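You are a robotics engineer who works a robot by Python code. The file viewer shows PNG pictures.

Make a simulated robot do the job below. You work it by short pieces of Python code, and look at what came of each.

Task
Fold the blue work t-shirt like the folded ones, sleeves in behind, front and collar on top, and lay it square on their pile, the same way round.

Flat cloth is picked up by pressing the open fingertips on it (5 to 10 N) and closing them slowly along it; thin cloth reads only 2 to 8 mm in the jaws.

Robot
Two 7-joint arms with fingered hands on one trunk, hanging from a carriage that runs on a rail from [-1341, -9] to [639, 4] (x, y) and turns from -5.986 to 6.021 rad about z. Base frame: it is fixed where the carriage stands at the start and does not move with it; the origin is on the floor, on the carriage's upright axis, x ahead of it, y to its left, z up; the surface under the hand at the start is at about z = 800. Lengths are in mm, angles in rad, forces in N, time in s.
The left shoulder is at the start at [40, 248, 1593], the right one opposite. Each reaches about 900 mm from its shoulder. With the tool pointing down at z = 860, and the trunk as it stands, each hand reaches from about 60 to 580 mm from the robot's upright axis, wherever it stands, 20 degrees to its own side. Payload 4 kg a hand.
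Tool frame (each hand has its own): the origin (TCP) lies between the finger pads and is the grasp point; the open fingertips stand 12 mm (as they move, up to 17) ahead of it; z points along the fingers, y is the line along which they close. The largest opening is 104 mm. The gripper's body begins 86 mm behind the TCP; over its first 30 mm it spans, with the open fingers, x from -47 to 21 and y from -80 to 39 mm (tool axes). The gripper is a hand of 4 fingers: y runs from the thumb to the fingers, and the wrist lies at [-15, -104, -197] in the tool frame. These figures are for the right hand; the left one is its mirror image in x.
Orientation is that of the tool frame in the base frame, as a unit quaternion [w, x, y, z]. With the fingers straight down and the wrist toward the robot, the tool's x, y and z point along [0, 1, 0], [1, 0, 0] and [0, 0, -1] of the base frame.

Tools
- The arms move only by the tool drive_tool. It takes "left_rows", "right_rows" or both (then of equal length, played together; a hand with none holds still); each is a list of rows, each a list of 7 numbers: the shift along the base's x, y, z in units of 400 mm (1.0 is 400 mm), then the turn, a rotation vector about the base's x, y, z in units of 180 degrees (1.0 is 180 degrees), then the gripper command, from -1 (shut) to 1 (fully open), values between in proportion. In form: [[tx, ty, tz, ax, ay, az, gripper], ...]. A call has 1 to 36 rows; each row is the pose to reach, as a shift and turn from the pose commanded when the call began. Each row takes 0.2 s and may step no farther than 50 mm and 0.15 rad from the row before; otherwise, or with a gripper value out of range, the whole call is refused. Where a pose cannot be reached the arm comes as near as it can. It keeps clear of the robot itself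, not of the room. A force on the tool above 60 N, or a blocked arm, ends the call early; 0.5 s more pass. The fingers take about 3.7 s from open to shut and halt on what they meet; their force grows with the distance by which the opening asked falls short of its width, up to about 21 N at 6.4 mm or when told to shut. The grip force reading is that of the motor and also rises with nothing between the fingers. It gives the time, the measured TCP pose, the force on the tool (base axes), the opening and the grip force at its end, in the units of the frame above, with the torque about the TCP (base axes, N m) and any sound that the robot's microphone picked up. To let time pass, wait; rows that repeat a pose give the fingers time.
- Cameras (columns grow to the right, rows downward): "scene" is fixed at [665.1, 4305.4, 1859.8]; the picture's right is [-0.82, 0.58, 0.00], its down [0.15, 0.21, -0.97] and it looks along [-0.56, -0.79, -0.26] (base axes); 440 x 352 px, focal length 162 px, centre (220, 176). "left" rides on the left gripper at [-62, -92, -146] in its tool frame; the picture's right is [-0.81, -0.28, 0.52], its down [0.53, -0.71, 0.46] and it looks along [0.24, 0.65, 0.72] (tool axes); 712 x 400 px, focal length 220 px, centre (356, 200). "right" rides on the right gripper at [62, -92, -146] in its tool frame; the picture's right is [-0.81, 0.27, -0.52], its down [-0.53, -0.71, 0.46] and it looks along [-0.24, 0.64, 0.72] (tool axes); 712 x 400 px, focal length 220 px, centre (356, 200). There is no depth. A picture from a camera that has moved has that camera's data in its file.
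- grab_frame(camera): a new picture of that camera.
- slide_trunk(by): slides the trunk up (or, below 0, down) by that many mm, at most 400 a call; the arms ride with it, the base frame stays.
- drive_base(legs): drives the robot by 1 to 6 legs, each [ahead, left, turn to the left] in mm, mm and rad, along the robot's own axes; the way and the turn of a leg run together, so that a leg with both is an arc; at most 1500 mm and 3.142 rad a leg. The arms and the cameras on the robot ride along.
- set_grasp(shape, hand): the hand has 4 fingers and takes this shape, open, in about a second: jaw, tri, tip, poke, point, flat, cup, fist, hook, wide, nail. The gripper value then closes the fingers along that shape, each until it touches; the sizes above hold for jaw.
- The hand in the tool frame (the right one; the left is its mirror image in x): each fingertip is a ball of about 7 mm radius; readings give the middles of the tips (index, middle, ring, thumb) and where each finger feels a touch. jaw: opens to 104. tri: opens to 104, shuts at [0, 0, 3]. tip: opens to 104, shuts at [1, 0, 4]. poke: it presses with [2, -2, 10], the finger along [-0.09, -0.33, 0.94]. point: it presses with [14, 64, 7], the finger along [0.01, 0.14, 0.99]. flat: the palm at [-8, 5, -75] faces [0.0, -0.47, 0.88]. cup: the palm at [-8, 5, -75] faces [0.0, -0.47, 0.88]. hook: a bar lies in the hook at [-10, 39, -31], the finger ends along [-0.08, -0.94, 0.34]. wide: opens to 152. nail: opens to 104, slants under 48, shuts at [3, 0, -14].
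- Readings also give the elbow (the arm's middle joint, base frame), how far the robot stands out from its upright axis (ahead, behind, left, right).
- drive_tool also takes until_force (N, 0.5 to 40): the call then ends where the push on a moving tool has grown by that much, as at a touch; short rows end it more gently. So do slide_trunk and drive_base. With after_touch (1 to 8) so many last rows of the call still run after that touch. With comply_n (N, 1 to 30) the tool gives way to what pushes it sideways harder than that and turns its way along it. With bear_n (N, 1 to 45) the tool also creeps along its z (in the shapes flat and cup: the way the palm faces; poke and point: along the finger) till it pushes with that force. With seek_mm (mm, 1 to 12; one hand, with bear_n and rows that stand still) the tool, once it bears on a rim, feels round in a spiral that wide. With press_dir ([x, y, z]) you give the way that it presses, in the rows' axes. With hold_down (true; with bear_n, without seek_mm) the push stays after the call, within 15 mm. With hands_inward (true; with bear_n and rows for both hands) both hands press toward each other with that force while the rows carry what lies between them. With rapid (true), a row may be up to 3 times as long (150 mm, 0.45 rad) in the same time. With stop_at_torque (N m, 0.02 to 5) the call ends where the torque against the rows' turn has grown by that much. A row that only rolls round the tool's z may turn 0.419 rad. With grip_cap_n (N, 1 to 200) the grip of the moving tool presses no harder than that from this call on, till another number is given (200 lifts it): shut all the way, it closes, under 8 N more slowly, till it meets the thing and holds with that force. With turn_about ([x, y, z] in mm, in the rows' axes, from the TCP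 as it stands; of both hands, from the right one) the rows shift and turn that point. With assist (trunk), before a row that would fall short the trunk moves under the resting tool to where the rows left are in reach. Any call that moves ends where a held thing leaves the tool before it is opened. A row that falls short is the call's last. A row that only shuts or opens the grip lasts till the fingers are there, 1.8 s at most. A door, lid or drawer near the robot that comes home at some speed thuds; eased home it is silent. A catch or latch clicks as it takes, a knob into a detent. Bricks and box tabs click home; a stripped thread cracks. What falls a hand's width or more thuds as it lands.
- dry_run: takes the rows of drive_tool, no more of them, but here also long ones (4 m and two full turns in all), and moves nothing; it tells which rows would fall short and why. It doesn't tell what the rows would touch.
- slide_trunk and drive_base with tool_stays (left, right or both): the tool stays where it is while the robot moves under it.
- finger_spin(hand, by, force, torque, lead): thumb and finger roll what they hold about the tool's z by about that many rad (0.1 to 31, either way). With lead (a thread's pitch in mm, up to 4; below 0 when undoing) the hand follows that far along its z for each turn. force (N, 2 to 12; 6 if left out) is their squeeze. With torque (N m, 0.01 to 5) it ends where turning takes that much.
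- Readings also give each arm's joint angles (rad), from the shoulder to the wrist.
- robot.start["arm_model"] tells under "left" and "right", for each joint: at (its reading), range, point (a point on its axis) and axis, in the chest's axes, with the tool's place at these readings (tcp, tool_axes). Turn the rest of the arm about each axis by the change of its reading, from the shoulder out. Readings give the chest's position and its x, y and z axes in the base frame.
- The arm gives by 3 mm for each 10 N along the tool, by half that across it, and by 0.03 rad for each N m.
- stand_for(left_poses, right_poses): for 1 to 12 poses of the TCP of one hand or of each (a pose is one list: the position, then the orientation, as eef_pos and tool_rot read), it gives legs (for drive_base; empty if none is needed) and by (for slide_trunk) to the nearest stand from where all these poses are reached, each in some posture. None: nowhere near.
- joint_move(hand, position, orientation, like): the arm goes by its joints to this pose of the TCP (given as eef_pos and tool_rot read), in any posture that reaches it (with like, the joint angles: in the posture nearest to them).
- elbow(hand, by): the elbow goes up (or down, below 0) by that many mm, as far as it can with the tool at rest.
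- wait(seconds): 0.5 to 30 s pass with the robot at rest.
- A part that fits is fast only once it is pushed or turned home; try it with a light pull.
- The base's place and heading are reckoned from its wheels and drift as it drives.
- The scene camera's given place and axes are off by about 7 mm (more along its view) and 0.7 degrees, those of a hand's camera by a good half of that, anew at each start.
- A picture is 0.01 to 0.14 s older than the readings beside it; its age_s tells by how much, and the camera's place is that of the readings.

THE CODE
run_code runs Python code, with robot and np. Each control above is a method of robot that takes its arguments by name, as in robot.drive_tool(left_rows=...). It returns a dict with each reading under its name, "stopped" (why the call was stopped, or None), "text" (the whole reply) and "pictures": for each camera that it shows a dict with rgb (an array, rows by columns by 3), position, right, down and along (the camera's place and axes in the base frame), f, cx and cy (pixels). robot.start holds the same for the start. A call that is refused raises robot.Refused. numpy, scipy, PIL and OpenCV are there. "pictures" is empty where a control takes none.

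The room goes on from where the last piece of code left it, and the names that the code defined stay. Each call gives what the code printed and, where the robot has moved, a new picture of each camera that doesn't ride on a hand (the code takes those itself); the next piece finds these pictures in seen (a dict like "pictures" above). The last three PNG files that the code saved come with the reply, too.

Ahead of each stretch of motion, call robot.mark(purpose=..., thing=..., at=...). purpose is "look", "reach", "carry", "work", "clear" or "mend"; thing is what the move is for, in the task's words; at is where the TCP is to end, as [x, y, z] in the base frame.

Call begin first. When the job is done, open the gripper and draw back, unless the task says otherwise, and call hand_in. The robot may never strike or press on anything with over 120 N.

Request:
begin()

```text
The code runs in /workdir/runs/start0.
time: 0.0
left_eef_pos: [568.8, 204.0, 1091.9]
left_tool_rot: [-0.003, 0.705, 0.709, -0.003]
left_ft_force: [0.0, 0.0, 0.0]
left_torque: [0.0, 0.0, 0.0]
left_grip_width: 103.7
left_grip_force: 0.1
left_shape: jaw
left_fingertips: [[-6.0, 57.6, 3.0], [11.0, 58.7, 4.4], [27.6, 59.9, -0.1], [0.5, -59.0, 1.9]]
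left_joint angles: [0.23, 0.354, -0.445, 1.564, 0.133, -1.045, 0.487]
left_elbow: [138.1, 349.1, 1298.9]
right_eef_pos: [533.3, -267.9, 1020.4]
right_tool_rot: [-0.003, 0.707, 0.707, 0.002]
right_ft_force: [0.0, 0.0, 0.0]
right_torque: [0.0, 0.0, 0.0]
right_grip_width: 103.7
right_grip_force: 0.0
right_shape: jaw
right_fingertips: [[5.6, 57.5, 3.0], [-10.7, 58.8, 3.9], [-27.9, 59.4, 0.4], [-0.3, -59.2, 1.9]]
right_joint angles: [0.042, 0.237, -0.15, 1.475, 0.148, -0.845, 0.166]
right_elbow: [83.2, -319.9, 1278.0]
trunk travel left (down, up): [-715.0, 48.0]
robot x, y, heading: [0.9, 0.1, -0.003]
stands out: [650.0, 90.0, 420.0, 380.0]
chest position: [0.0, 0.1, 1593.2]
chest axes: [[1.0, 0.0, 0.0], [0.0, 1.0, 0.0], [0.0, 0.0, 1.0]]
at 0 s; pictures: scene
```

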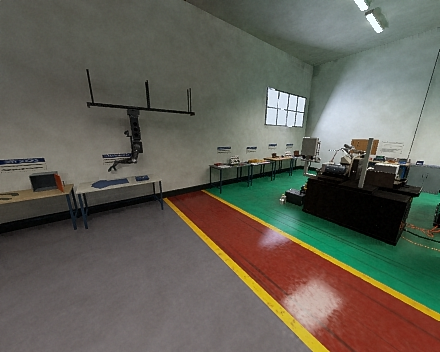

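```python
from PIL import Image
import json
print(robot.start.keys())
print(json.dumps(robot.start['arm_model'],default=lambda o:o.tolist() if hasattr(o,'tolist') else str(o)))
P={}
for c in ['left','right','scene']:
    r=robot.grab_frame(camera=c)
    p=r['pictures'][c]; P[c]=p
    print(c,{k:v for k,v in p.items() if k!='rgb'})
    im=Image.fromarray(p['rgb'])
    if c=='scene': im=im.crop((60,100,200,240)).resize((1120,1120),Image.BICUBIC)
    else: im=im.resize((1424,800),Image.BICUBIC)
    im.save(f'{c}0.png')
```

```text
dict_keys(['stopped', 'text', 'time', 'left_eef_pos', 'left_tool_rot', 'left_ft_force', 'left_torque', 'left_grip_width', 'left_grip_force', 'left_shape', 'left_fingertips', 'left_joint angles', 'left_elbow', 'right_eef_pos', 'right_tool_rot', 'right_ft_force', 'right_torque', 'right_grip_width', 'right_grip_force', 'right_shape', 'right_fingertips', 'right_joint angles', 'right_elbow', 'trunk travel left (down, up)', 'robot x, y, heading', 'stands out', 'chest position', 'chest axes', 'pictures', 'arm_model'])
{"left": {"at": [0.23038, 0.35483, -0.44454, 1.56329, 0.13282, -1.04598, 0.4866], "range": [[-1.15192, 2.96706], [-0.40143, 2.56563], [-2.56563, 2.56563], [0.03491, 2.51327], [-2.86234, 2.86234], [-2.00713, 2.00713], [-3.00197, 3.00197]], "point": [[40.0, 176.5, 0.0], [40.0, 248.3, 0.0], [60.8, 282.1, -88.8], [137.6, 348.6, -294.3], [246.9, 314.3, -316.4], [465.5, 218.5, -303.4], [498.3, 218.7, -347.6]], "axis": [[0.0, -1.0, 0.0], [0.9736, 0.0, 0.2284], [-0.2142, -0.3474, 0.9129], [-0.347, -0.8466, -0.4036], [-0.9147, 0.4006, -0.054], [-0.3714, -0.8856, -0.279], [-0.5965, -0.0027, 0.8026]], "slides": [false, false, false, false, false, false, false], "tcp": [568.7, 204.0, -501.4], "tool_axes": [[-0.0044, 1.0, 0.0001], [1.0, 0.0044, -0.0067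], [-0.0067, 0.0001, -1.0]]}, "right": {"at": [0.04136, 0.23684, -0.15097, 1.4748, 0.1487, -0.84456, 0.16528], "range": [[-1.15192, 2.96706], [-0.40143, 2.56563], [-2.56563, 2.56563], [0.03491, 2.51327], [-2.86234, 2.86234], [-2.00713, 2.00713], [-3.00197, 3.00197]], "point": [[40.0, -176.5, 0.0], [40.0, -248.3, 0.0], [43.9, -271.1, -94.5], [83.5, -319.9, -315.0], [193.0, -313.7, -354.6], [429.3, -284.3, -375.5], [462.3, -284.0, -419.4]], "axis": [[0.0, -1.0, 0.0], [-0.9991, 0.0, -0.0414], [0.0402, -0.2346, -0.9713], [0.1406, -0.961, 0.2379], [0.9885, 0.123, -0.0874], [0.131, -0.9871, 0.0921], [0.6004, 0.0051, -0.7997]], "slides": [false, false, false, false, false, false, false], "tcp": [533.4, -268.0, -572.8], "tool_axes": [[0.0006, 1.0, 0.0067], [1.0, -0.0005, -0.0017], [-0.0017, 0.0067, -1.0]]}}
left {'position': array([ 478.1,  140.5, 1239.1]), 'right': array([-0.275 , -0.8101, -0.5177]), 'down': array([-0.7189,  0.5308, -0.4488]), 'along': array([ 0.6385,  0.2487, -0.7283]), 'f': 219.7, 'cx': 356.0, 'cy': 200.0, 'age_s': 0.046}
right {'position': array([ 440.1, -207.2, 1168.3]), 'right': array([ 0.2755, -0.8155,  0.5091]), 'down': array([-0.7146, -0.5279, -0.459 ]), 'along': array([ 0.6431, -0.2373, -0.7281]), 'f': 219.7, 'cx': 356.0, 'cy': 200.0, 'age_s': 0.034}
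scene {'position': array([ 665.1, 4305.4, 1859.8]), 'right': array([-0.8178,  0.5756,  0.    ]), 'down': array([ 0.1468,  0.2086, -0.9669]), 'along': array([-0.5565, -0.7907, -0.255 ]), 'f': 161.6, 'cx': 220.0, 'cy': 176.0, 'age_s': 0.034}
at 0 s; pictures: left0.png, right0.png, scene0.png
```

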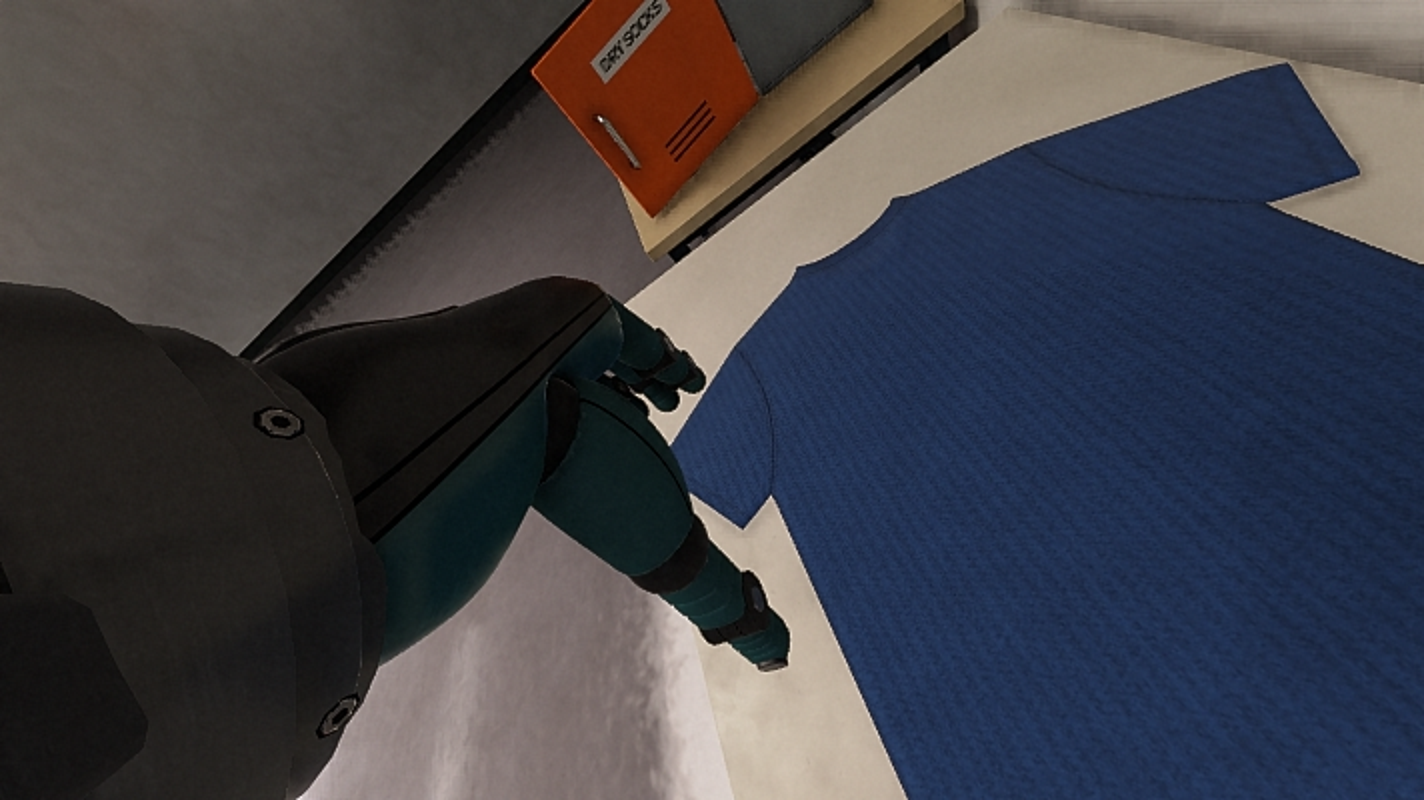

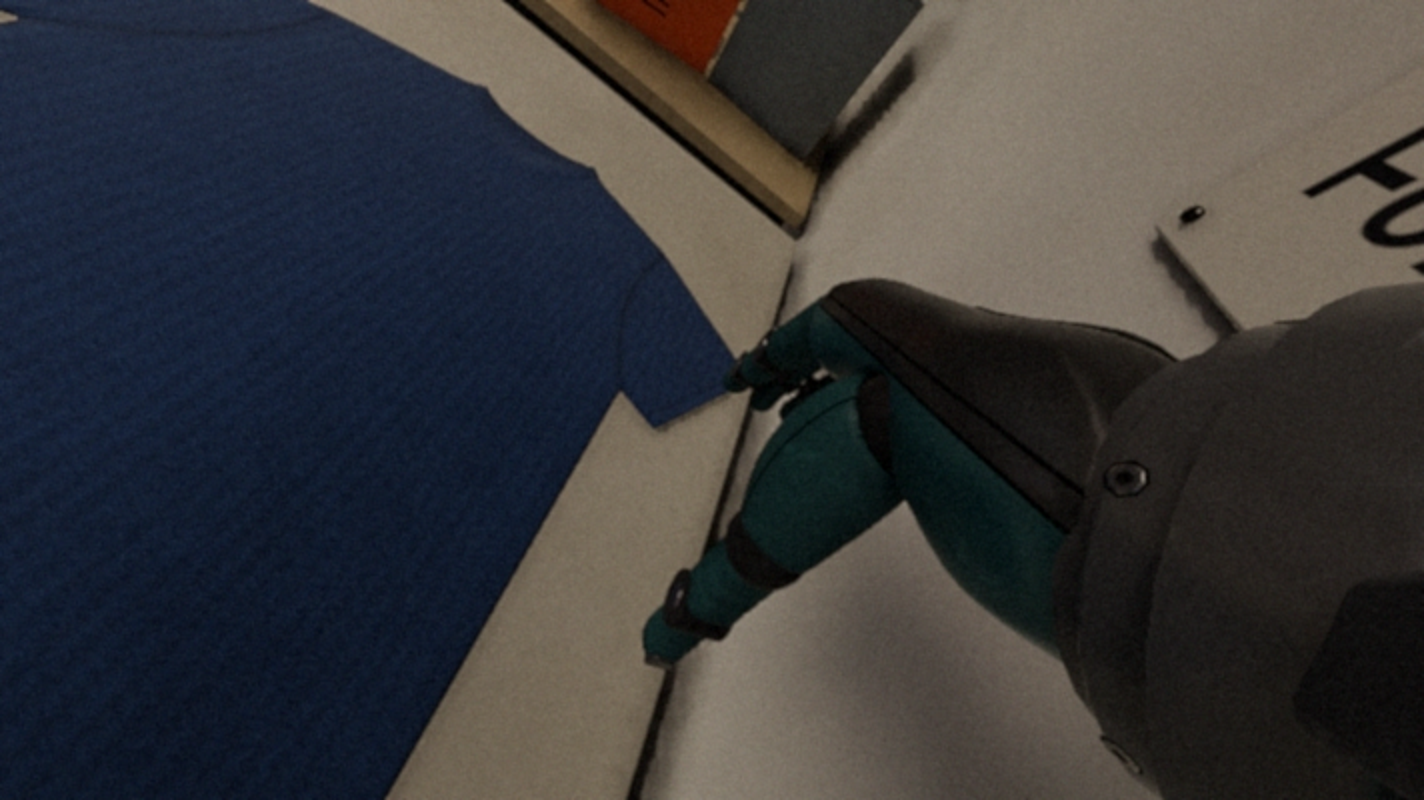

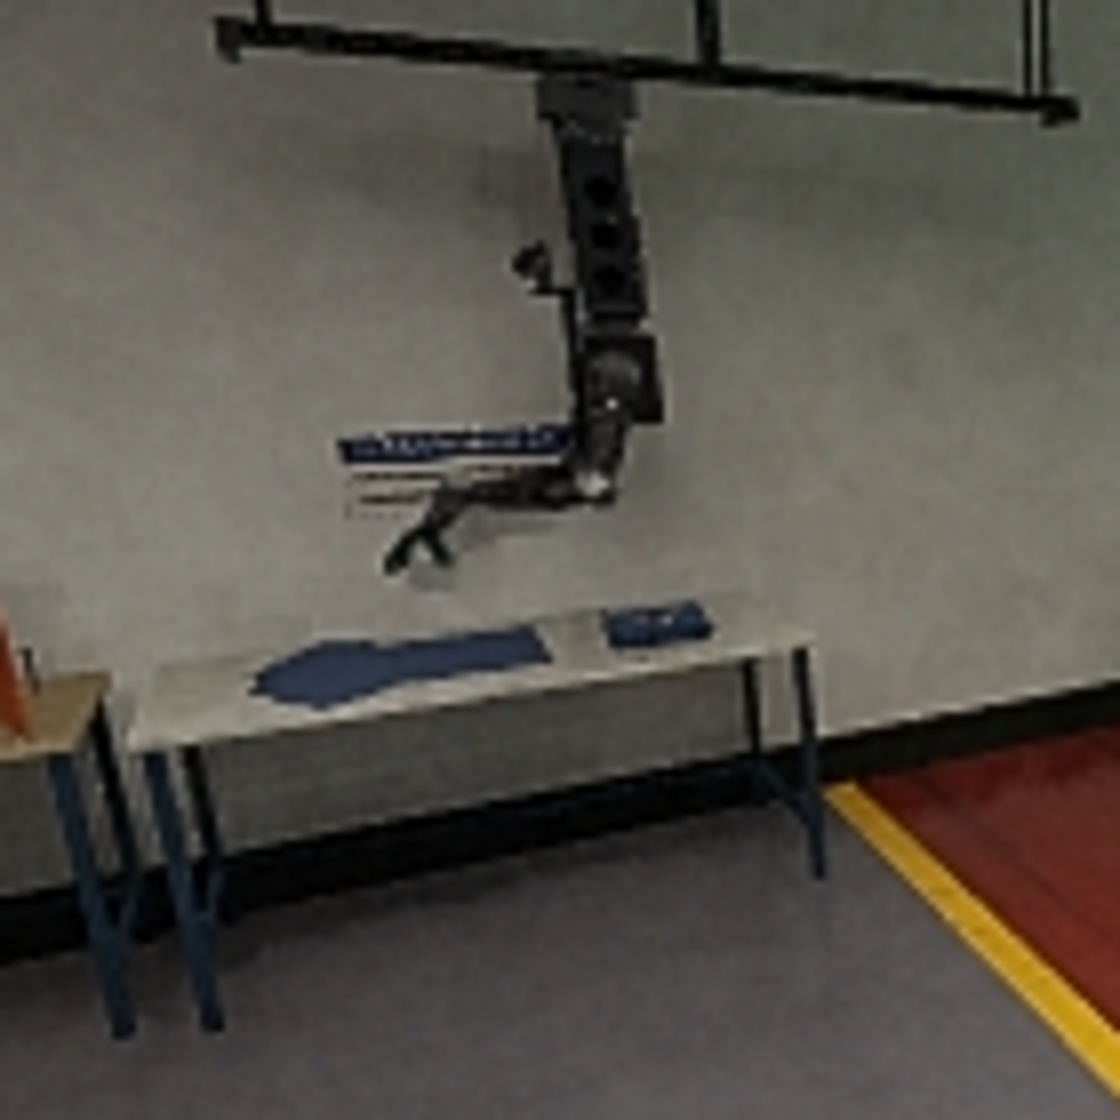

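```python
import cv2
from PIL import ImageDraw
def proj(p,X):
    X=np.asarray(X,float); d=X-p['position']
    z=d@p['along']
    return np.stack([p['cx']+p['f']*(d@p['right'])/z, p['cy']+p['f']*(d@p['down'])/z],-1), z
def ray(p,u,v):
    d=p['along']+p['right']*(u-p['cx'])/p['f']+p['down']*(v-p['cy'])/p['f']; return d/np.linalg.norm(d)
def hit(p,u,v,z=800):
    d=ray(p,u,v); return p['position']+d*(z-p['position'][2])/d[2]
def ortho(p,xr=(-1100,1200),yr=(-550,550),z=800,s=0.6,grid=100,gain=1.0,draw=True):
    # image: right = +x, up = +y
    W=int((xr[1]-xr[0])*s);H=int((yr[1]-yr[0])*s)
    xs=xr[0]+(np.arange(W)+.5)/s; ys=yr[1]-(np.arange(H)+.5)/s
    X,Y=np.meshgrid(xs,ys)
    uv,d=proj(p,np.stack([X,Y,np.full_like(X,z)],-1))
    uv[d<=0]=-100
    im=cv2.remap(p['rgb'],(uv[...,0]-.5).astype('f4'),(uv[...,1]-.5).astype('f4'),cv2.INTER_CUBIC)
    im=np.clip(im.astype(float)*gain,0,255).astype('u1')
    im=Image.fromarray(im)
    if draw:
        dr=ImageDraw.Draw(im,'RGBA')
        for x in range(int(np.ceil(xr[0]/grid))*grid,int(xr[1]),grid):
            dr.line([((x-xr[0])*s,0),((x-xr[0])*s,H)],fill=(255,255,0,70)); dr.text(((x-xr[0])*s+2,2),str(x),fill=(255,255,0,255))
        for y in range(int(np.ceil(yr[0]/grid))*grid,int(yr[1]),grid):
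            dr.line([(0,(yr[1]-y)*s),(W,(yr[1]-y)*s)],fill=(255,255,0,70)); dr.text((2,(yr[1]-y)*s+2),str(y),fill=(255,255,0,255))
    return im
ortho(P['left'],xr=(0,1200),s=1,gain=1.5).save('a.png')
ortho(P['right'],xr=(0,1200),s=1,gain=1.8).save('b.png')
ortho(P['scene'],gain=1.3).save('c.png')
```

```text
at 0 s; pictures: a.png, b.png, c.png
```

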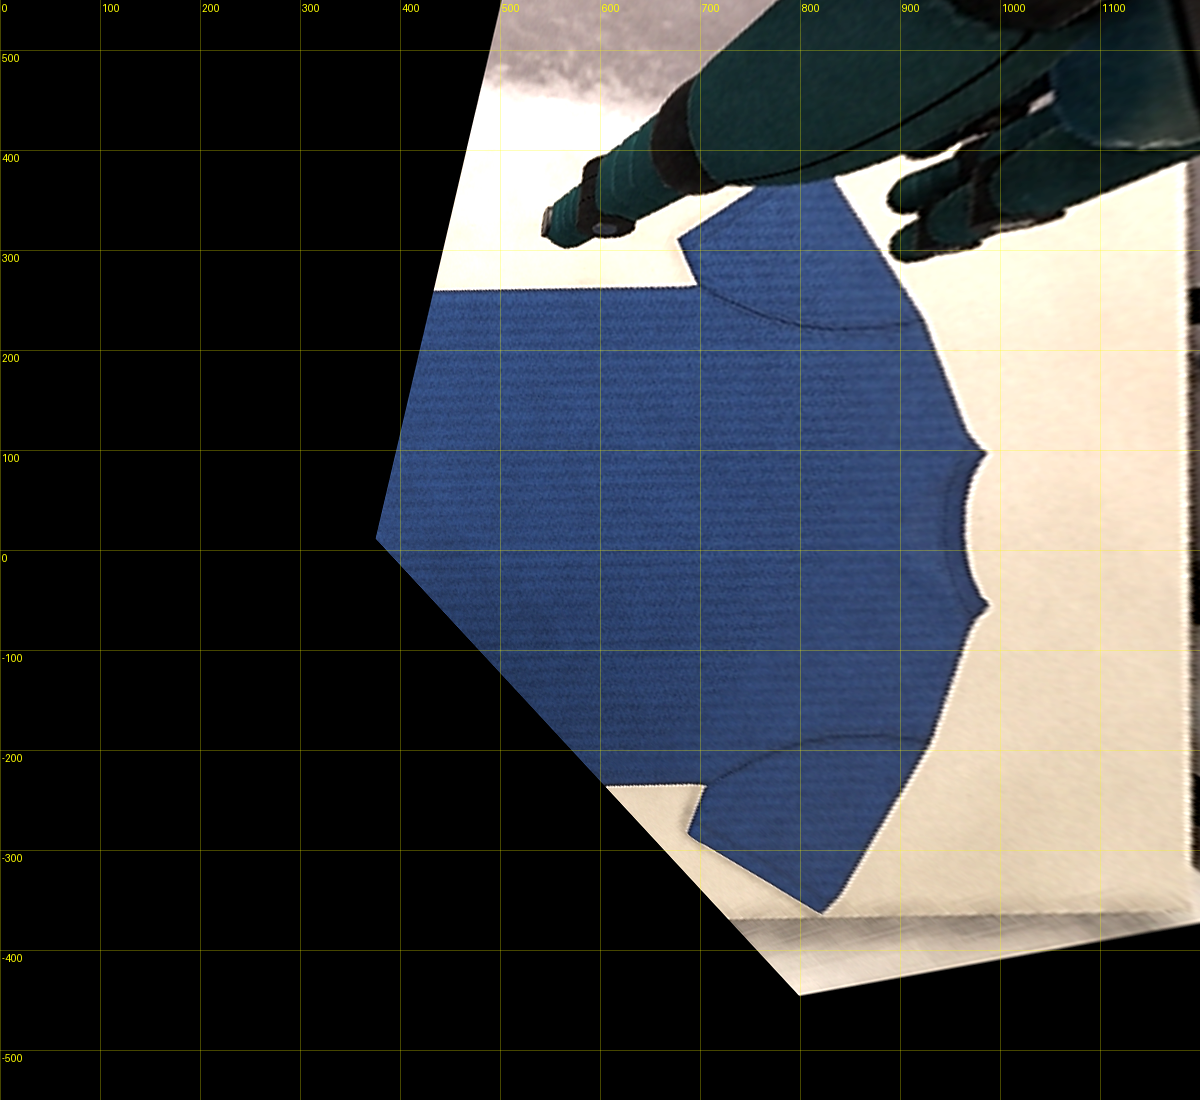

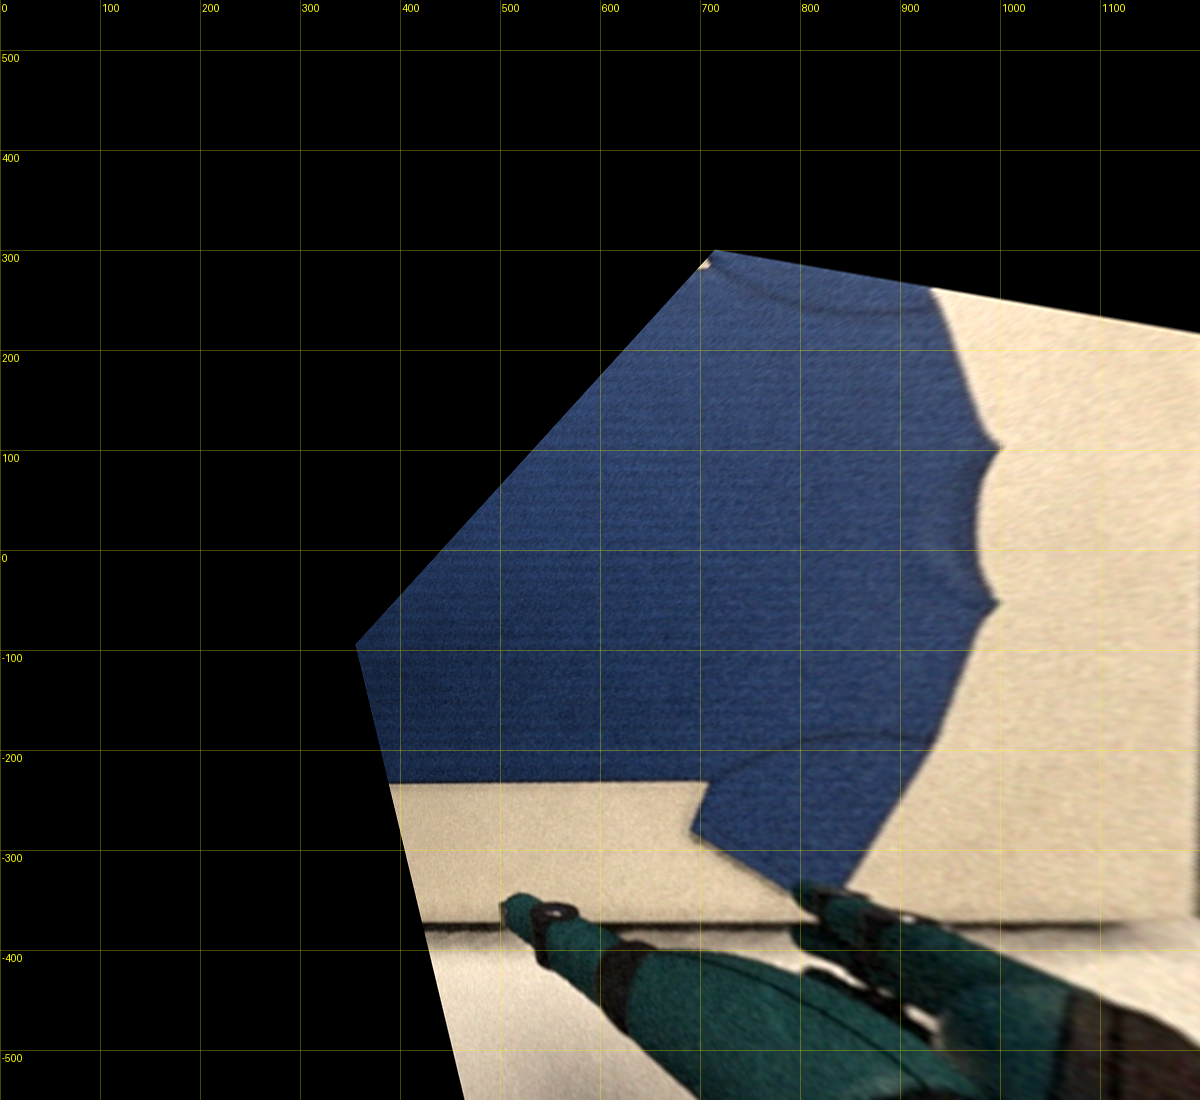

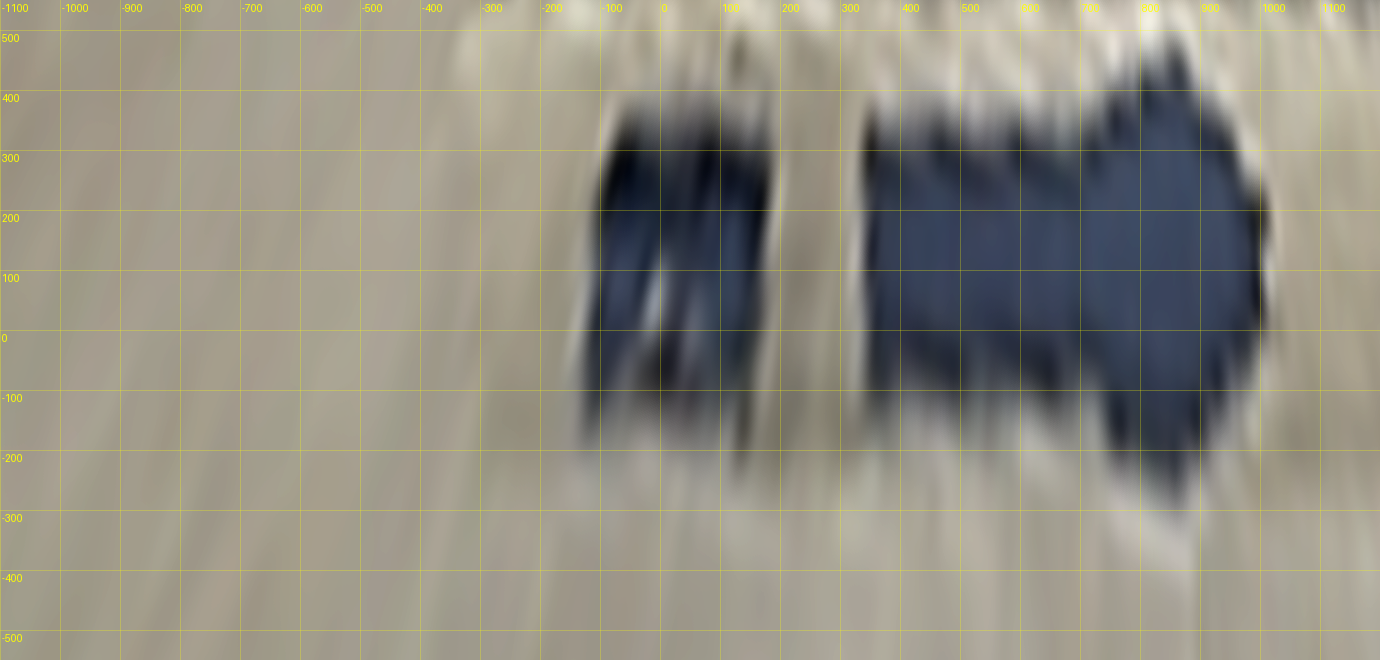

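```python
from scipy.spatial.transform import Rotation as Rot, Slerp
from scipy.optimize import least_squares
S=dict(robot.start)
def q2R(q): return Rot.from_quat([q[1],q[2],q[3],q[0]])
def R2q(R):
    q=R.as_quat(); return [q[3],q[0],q[1],q[2]]
R0=Rot.from_matrix(np.array([[0,1,0],[1,0,0],[0,0,-1.]]).T)
def ori(yaw=0,pitch=0,roll=0):
    # degrees; pitch>0: fingers point back toward the wrist side
    return Rot.from_euler('z',yaw,degrees=True)*Rot.from_euler('y',pitch,degrees=True)*Rot.from_euler('x',roll,degrees=True)*R0
def pose(h,s=None):
    s=s or S
    return np.array(s[h+'_eef_pos'],float), q2R(s[h+'_tool_rot'])
CAM={}
for h in ['left','right']:
    p,R=pose(h); c=P[h]
    CAM[h]={k:R.inv().apply(c[k]) for k in ['right','down','along']}
    CAM[h]['position']=R.inv().apply(c['position']-p)
def simcam(h,p,R):
    c={k:R.apply(CAM[h][k]) for k in ['right','down','along']}
    c['position']=p+R.apply(CAM[h]['position']); c.update(f=219.7,cx=356.,cy=200.)
    return c
pts=np.array([[x,y,840] for x in(-160,190) for y in(-200,230)]+[[300,-235,800],[300,260,800]],float)
res=[]
for x in (150,200,250,300):
  for y in (150,200,250,300):
    for yaw in range(-90,1,10):
      for pit in range(0,45,5):
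        c=simcam('left',np.array([x,y,1120.]),ori(yaw,pit))
        uv,d=proj(c,pts[:4])
        ok=(d>0).all() and (uv[:,0]<705).all() and (uv[:,1]>5).all() and (uv[:,1]<395).all() and (uv[:,0]>360).all()
        if ok: res.append((np.hypot(yaw,pit),x,y,yaw,pit))
res.sort(); print(res[:25])
AM=robot.start['arm_model']
def fk(h,q):
    m=AM[h]; Rr=Rot.identity(); t=np.zeros(3); pts=[]
    for i in range(7):
        a=np.array(m['axis'][i]);a/=np.linalg.norm(a); p=np.array(m['point'][i])
        pts.append(Rr.apply(p)+t)
        Ri=Rot.from_rotvec(a*(q[i]-m['at'][i]))
        t=Rr.apply(p-Ri.apply(p))+t; Rr=Rr*Ri
    return Rr.apply(m['tcp'])+t, Rr*Rot.from_matrix(np.array(m['tool_axes']).T), np.array(pts)
print(fk('left',S['left_joint angles'])[0])
```

```text
[(np.float64(44.721359549995796), 150, 150, -40, 20), (np.float64(47.16990566028302), 150, 150, -40, 25), (np.float64(47.16990566028302), 150, 200, -40, 25), (np.float64(50.0), 150, 150, -40, 30), (np.float64(50.0), 150, 200, -40, 30), (np.float64(50.99019513592785), 150, 200, -50, 10), (np.float64(50.99019513592785), 150, 250, -50, 10), (np.float64(50.99019513592785), 150, 300, -50, 10), (np.float64(52.20153254455275), 150, 150, -50, 15), (np.float64(52.20153254455275), 150, 200, -50, 15), (np.float64(52.20153254455275), 150, 250, -50, 15), (np.float64(53.150729063673246), 150, 150, -40, 35), (np.float64(53.150729063673246), 200, 150, -40, 35), (np.float64(53.85164807134504), 150, 150, -50, 20), (np.float64(53.85164807134504), 150, 200, -50, 20), (np.float64(53.85164807134504), 150, 250, -50, 20), (np.float64(53.85164807134504), 200, 150, -50, 20), (np.float64(53.85164807134504), 200, 200, -50, 20), (np.float64(55.90169943749474), 150, 150, -50, 25), (np.float64(55.90169943749474), 150, 200, -50, 25), (np.float64(55.90169943749474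), 200, 150, -50, 25), (np.float64(55.90169943749474), 200, 200, -50, 25), (np.float64(56.568542494923804), 200, 150, -40, 40), (np.float64(58.309518948453004), 150, 150, -50, 30), (np.float64(58.309518948453004), 200, 150, -50, 30)]
[ 568.64329383  202.99959148 -501.26503353]
at 0 s; pictures: none, as the robot has not moved
```

```python
G={'left':1.0,'right':1.0}
def upd(r):
    for k,v in r.items():
        if k not in('pictures',): S[k]=v
    return r
def show(r,keys=('stopped','time','eef_pos','ft_force','grip_width','grip_force','elbow','robot x, y, heading','stands out','chest position')):
    for k,v in r.items():
        if any(k.endswith(x) for x in keys): print(k,v,end=' | ')
    print()
def interp(p0,Ra,p1,Rb,n,ease=False):
    sl=Slerp([0,1],Rot.concatenate([Ra,Rb])); out=[]
    for i in range(1,n+1):
        t=i/n
        if ease: t=0.5*t+0.5*(3*t*t-2*t**3)
        out.append((p0+(np.array(p1)-p0)*t, sl(t)))
    return out
def torows(p0,Ra,path,g):
    rows=[]
    for i,(p,R) in enumerate(path):
        gi=g[i] if hasattr(g,'__len__') else g
        rows.append([*((np.array(p)-p0)/400).tolist(),*((R*Ra.inv()).as_rotvec()/np.pi).tolist(),float(gi)])
    return rows
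def nsteps(p0,Ra,p1,Rb,mm=36,rad=0.11):
    return max(1,int(np.ceil(max(np.linalg.norm(np.array(p1)-p0)/mm,(Rb*Ra.inv()).magnitude()/rad))))
def snap(h,name=None,scale=2,gain=1.4):
    p=robot.grab_frame(camera=h)['pictures'][h]
    if name:
        Image.fromarray(np.clip(p['rgb']*gain,0,255).astype('u1')).resize((712*scale,400*scale),Image.BICUBIC).save(name)
    return p
p0,Ra=pose('left'); p1=np.array([190,230,1090.]); Rb=ori(-50,18)
rows=torows(p0,Ra,interp(p0,Ra,p1,Rb,nsteps(p0,Ra,p1,Rb),True),1.0)
print(robot.dry_run(left_rows=rows)['text'])
```

```text
every row is in reach
left fingertips at the last pose, as now bent (base frame): [[220.0, 185.0, 1069.0], [234.0, 195.0, 1068.0], [248.0, 204.0, 1071.0], [153.0, 274.0, 1106.0]]
at 0 s; pictures: scene
```

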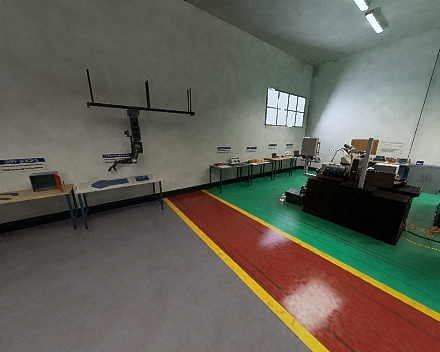

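```python
robot.mark(purpose='look',thing='pile of folded t-shirts',at=p1.tolist())
r=upd(robot.drive_tool(left_rows=rows)); print(r['text'])
L1=snap('left','a.png')
ortho(L1,xr=(-400,800),yr=(-500,450),s=1,gain=1.4).save('b.png')
```

```text
time: 2.7
left_eef_pos: [189.3, 229.7, 1090.3]
left_tool_rot: [-0.145, 0.928, 0.339, -0.054]
left_ft_force: [-0.4, 0.9, 0.6]
left_torque: [-0.11, -0.07, 0.01]
left_grip_width: 103.7
left_grip_force: 0.1
left_shape: jaw
left_fingertips: [[-6.0, 57.6, 3.0], [11.0, 58.7, 4.4], [27.6, 59.9, -0.1], [0.5, -59.0, 1.9]]
left_joint angles: [-0.553, 1.1, -0.49, 2.363, 0.419, -0.93, 0.113]
left_elbow: [-21.0, 531.2, 1442.0]
right_eef_pos: [533.4, -268.1, 1020.4]
right_tool_rot: [-0.003, 0.707, 0.707, 0.002]
right_ft_force: [0.0, -0.1, 0.1]
right_torque: [0.01, 0.02, 0.01]
right_grip_width: 103.7
right_grip_force: 0.1
right_shape: jaw
right_fingertips: [[5.6, 57.5, 3.0], [-10.7, 58.8, 3.9], [-27.9, 59.4, 0.4], [-0.3, -59.2, 1.9]]
right_joint angles: [0.042, 0.237, -0.15, 1.475, 0.148, -0.845, 0.166]
right_elbow: [84.2, -320.1, 1277.9]
left joints allow a turn about the tool's z of: [4.189, -2.269]
trunk travel left (down, up): [-715.0, 48.0]
robot x, y, heading: [0.9, 0.1, -0.003]
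stands out: [610.0, 100.0, 610.0, 380.0]
chest position: [0.0, -0.0, 1593.2]
chest axes: [[1.0, 0.0, 0.0], [0.0, 1.0, -0.0001], [0.0, 0.0001, 1.0]]
at 3 s; pictures: scene, a.png, b.png
```

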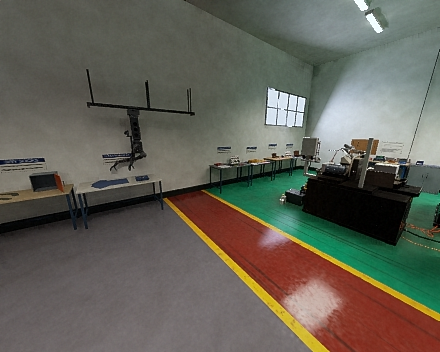

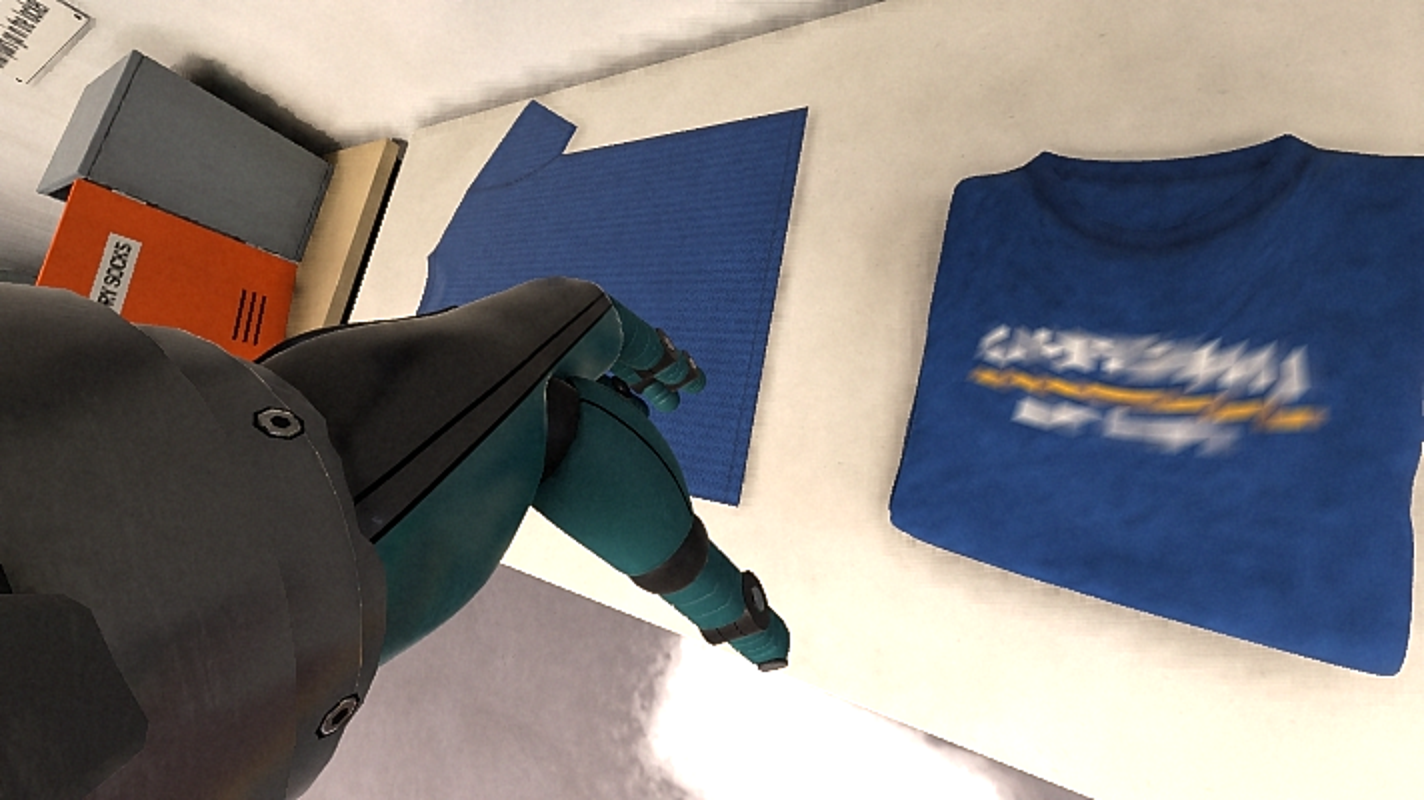

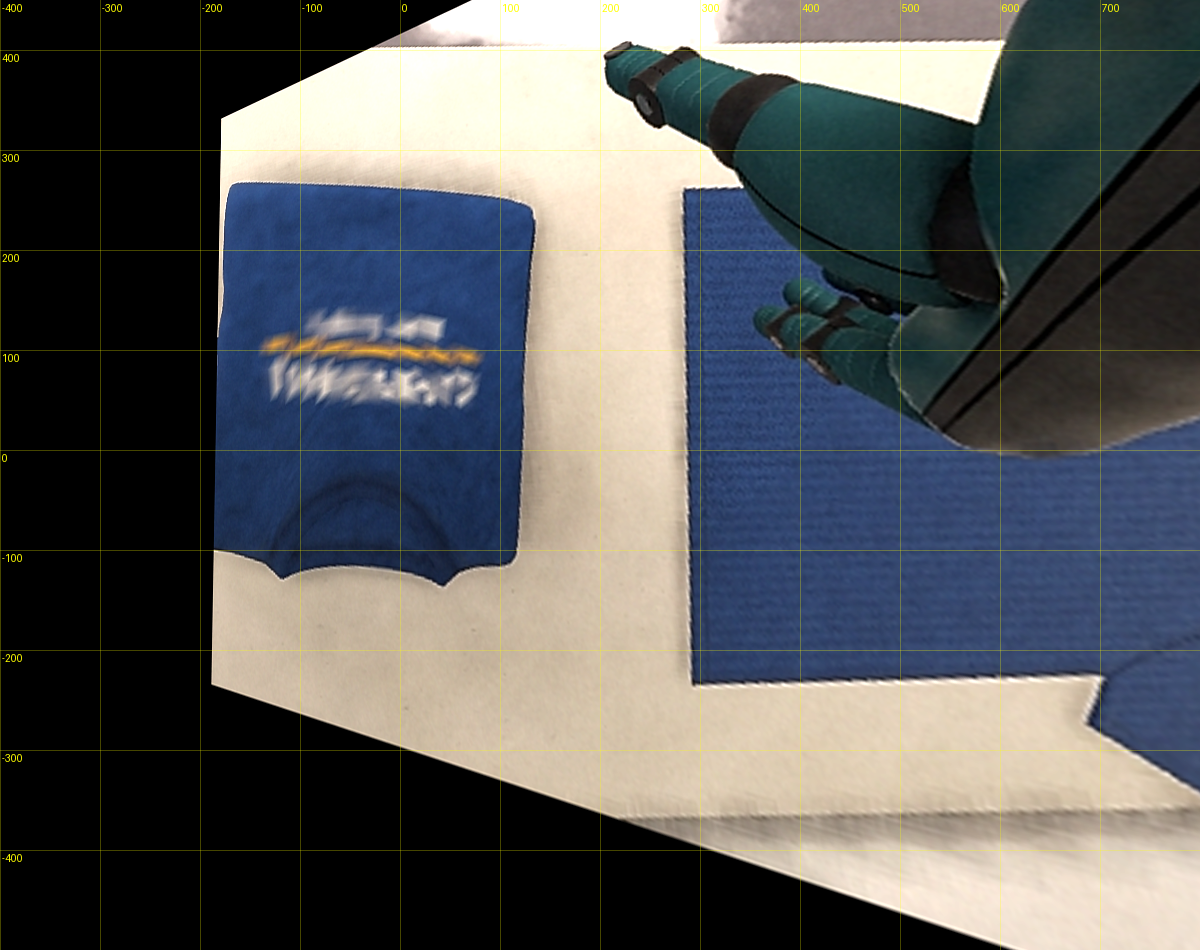

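```python
robot.mark(purpose='reach',thing='aisle-side hem and sleeve of the blue t-shirt',at=[325,225,810])
r=upd(robot.drive_base(legs=[[0,0,np.pi/2+0.01]])); print(r['text'])
L2=snap('left','a.png')
ortho(L2,xr=(-400,800),yr=(-500,450),s=1,gain=1.4).save('b.png')
R2=snap('right','c.png')
```

```text
time: 7.0
left_eef_pos: [-229.1, 190.3, 1090.3]
left_tool_rot: [-0.064, 0.421, 0.894, -0.141]
left_ft_force: [-0.9, -0.2, 0.1]
left_torque: [0.05, -0.13, -0.02]
left_grip_width: 103.7
left_grip_force: 0.1
left_shape: jaw
left_fingertips: [[-6.0, 57.6, 3.0], [11.0, 58.7, 4.4], [27.6, 59.9, -0.1], [0.5, -59.0, 1.9]]
left_joint angles: [-0.55, 1.101, -0.492, 2.361, 0.426, -0.93, 0.106]
left_elbow: [-530.9, -18.1, 1443.1]
right_eef_pos: [270.1, 532.6, 1020.5]
right_tool_rot: [-0.004, 0.002, 1.0, -0.001]
right_ft_force: [0.0, -0.3, 0.0]
right_torque: [0.03, 0.0, 0.0]
right_grip_width: 103.7
right_grip_force: 0.0
right_shape: jaw
right_fingertips: [[5.6, 57.5, 3.0], [-10.7, 58.8, 3.9], [-27.9, 59.4, 0.4], [-0.3, -59.2, 1.9]]
right_joint angles: [0.042, 0.237, -0.152, 1.475, 0.148, -0.845, 0.166]
right_elbow: [320.0, 82.0, 1278.0]
trunk travel left (down, up): [-715.0, 48.0]
robot x, y, heading: [-3.1, 2.1, 1.564]
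stands out: [610.0, 100.0, 610.0, 380.0]
chest position: [0.1, 0.1, 1593.2]
chest axes: [[0.0037, 1.0, 0.0], [-1.0, 0.0037, -0.0001], [-0.0001, 0.0, 1.0]]
at 7 s; pictures: scene, a.png, b.png, c.png
```

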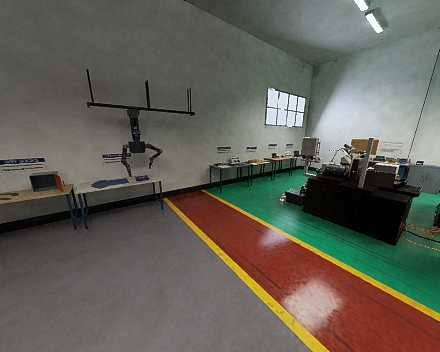

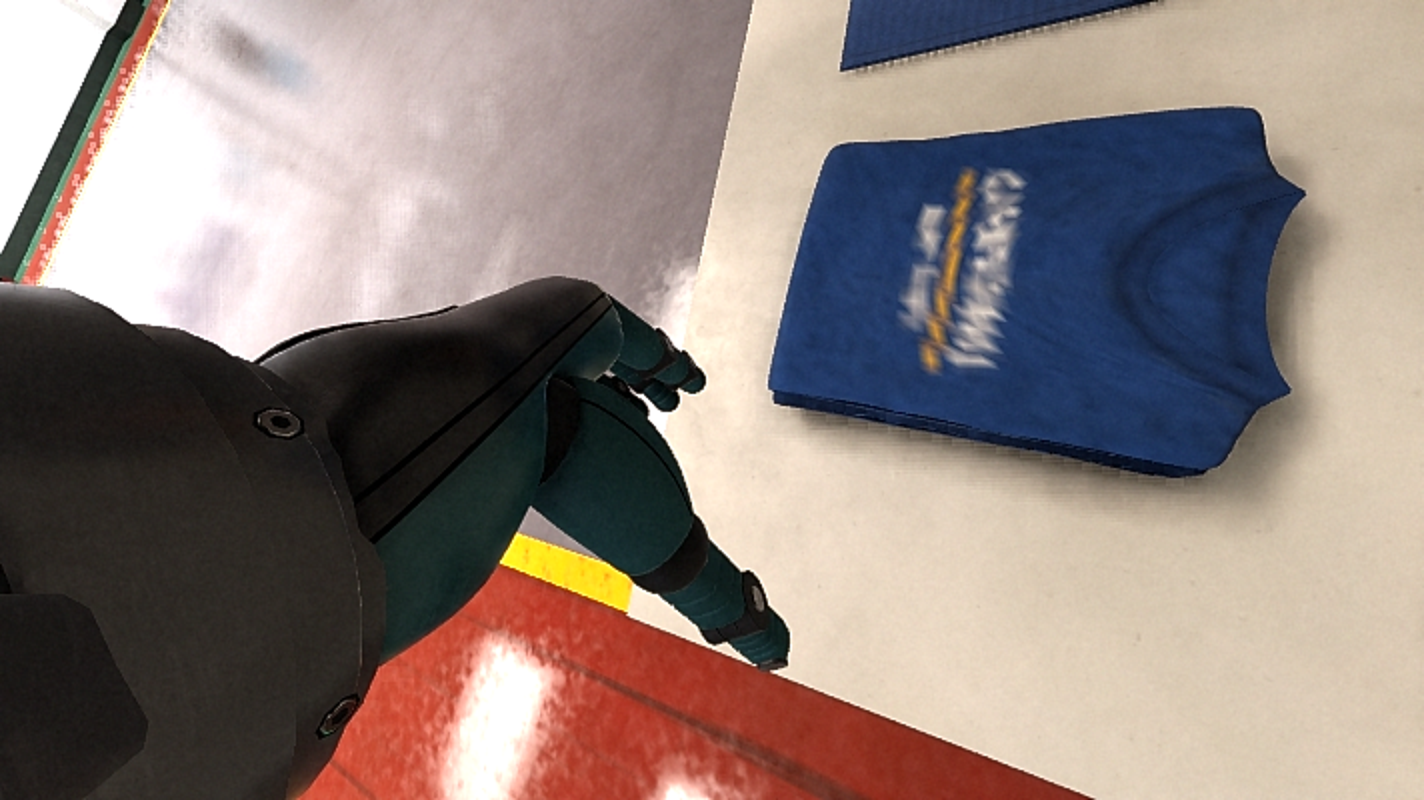

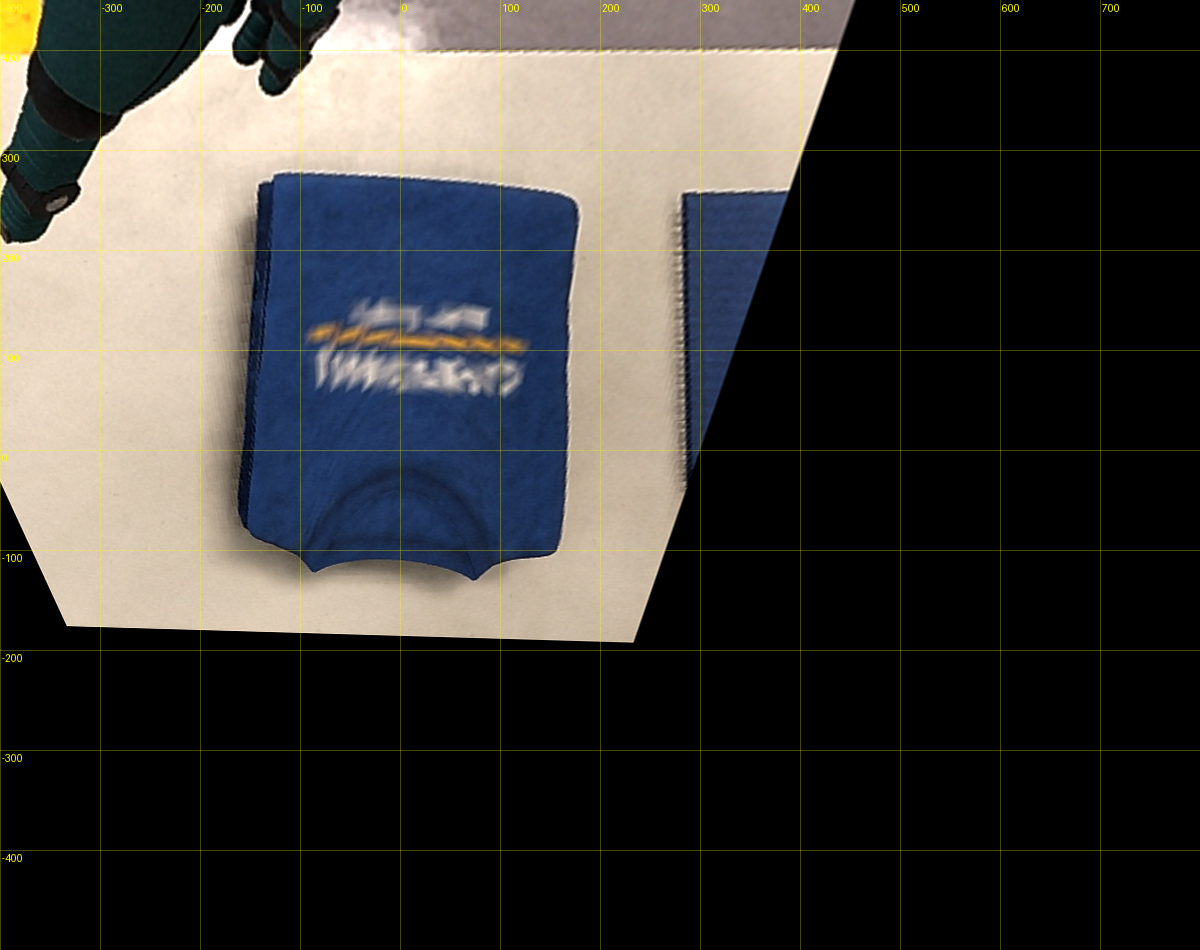

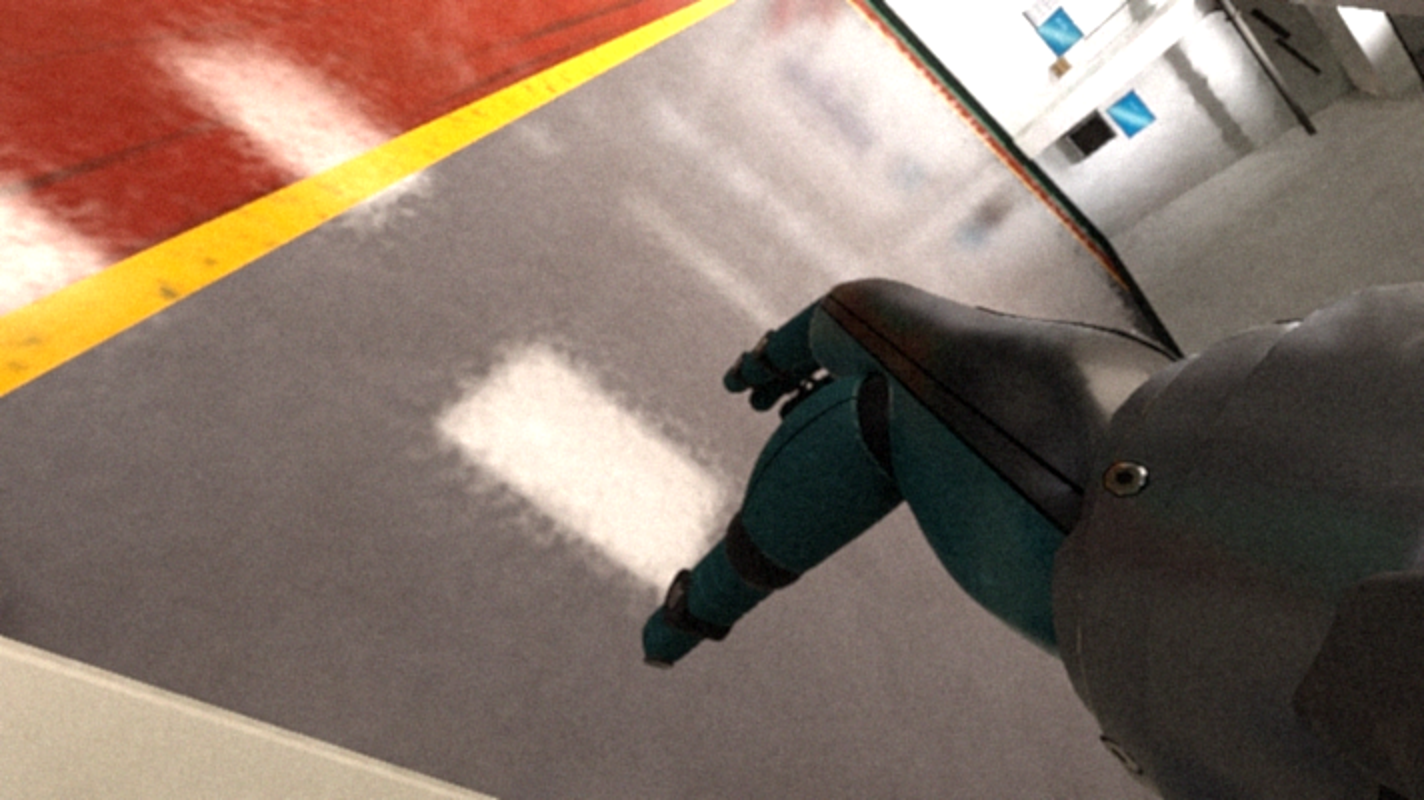

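```python
def tri(obs):
    A=np.zeros((3,3));b=np.zeros(3)
    for p,(u,v) in obs:
        d=ray(p,u,v); M=np.eye(3)-np.outer(d,d); A+=M; b+=M@p['position']
    X=np.linalg.solve(A,b)
    return X.round(1),[np.round(np.linalg.norm(proj(p,X)[0]-uv),1) for p,uv in obs]
h2=lambda u,v:(u/2,v/2)
for n,a,b in [('tip+x',(1046,151),(1306,193)),('tip-x',(1288,134),(1292,391)),('logo+x',(970,374),(970,170)),('logo-x',(1328,416),(930,372)),('corner+x+y',(892,525),(833,146)),('corner-x+y',(1396,674),(769,387)),('sh+x',(957,181),(1256,109)),('hem',(739,506),(840,71))]:
    print(n,tri([(L1,h2(*a)),(L2,h2(*b))]))
print('hem-y',hit(L1,*h2(808,107)))
print('sleeve tip',tri([(L1,h2(533,99)),(P['left'],h2(1288,62))]))
print('sleeve low',tri([(L1,h2(577,126)),(P['left'],h2(1360,173)),(P['right'],h2(657,429))]))
print('armpit',tri([(L1,h2(563,153)),(P['left'],h2(1267,204)),(P['right'],h2(622,391))]))
print('collar',tri([(L1,h2(428,257)),(P['left'],h2(893,198)),(P['right'],h2(594,168))]))
print('collar',tri([(P['left'],h2(797,267)),(P['right'],h2(485,86))]))
a=ortho(L1,xr=(-250,250),yr=(-200,350),z=840,s=1.4,gain=1.4,grid=50);b=ortho(L2,xr=(-250,250),yr=(-200,350),z=840,s=1.4,gain=1.4,grid=50)
Image.fromarray(np.hstack([np.array(a),np.array(b)])).save('a.png')
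```

```text
tip+x (array([  48.2, -108. ,  839.3]), [np.float64(0.9), np.float64(1.8)])
tip-x (array([ -98.3, -101. ,  839.3]), [np.float64(1.1), np.float64(1.7)])
logo+x (array([ 86.4, 104.9, 850.8]), [np.float64(0.8), np.float64(0.9)])
logo-x (array([-108.4,  115.9,  857. ]), [np.float64(0.2), np.float64(0.1)])
corner+x+y (array([129.6, 237.3, 853.5]), [np.float64(2.4), np.float64(1.9)])
corner-x+y (array([-135.2,  257.5,  853.4]), [np.float64(1.8), np.float64(0.7)])
sh+x (array([115.3, -79.1, 847.8]), [np.float64(0.6), np.float64(1.2)])
hem (array([283.6, 258.6, 799.3]), [np.float64(0.8), np.float64(0.7)])
hem-y [ 292.29919707 -234.81920249  800.        ]
sleeve tip (array([ 818.8, -357.6,  801.9]), [np.float64(1.1), np.float64(3.0)])
sleeve low (array([ 690.7, -282.7,  798.8]), [np.float64(1.3), np.float64(3.6), np.float64(0.8)])
armpit (array([ 707.4, -233.8,  798.6]), [np.float64(1.0), np.float64(2.7), np.float64(1.1)])
collar (array([993.9, -54.1, 798.5]), [np.float64(1.3), np.float64(1.5), np.float64(1.8)])
collar (array([983.7,  96.6, 807.7]), [np.float64(1.4), np.float64(1.5)])
at 7 s; pictures: a.png
```

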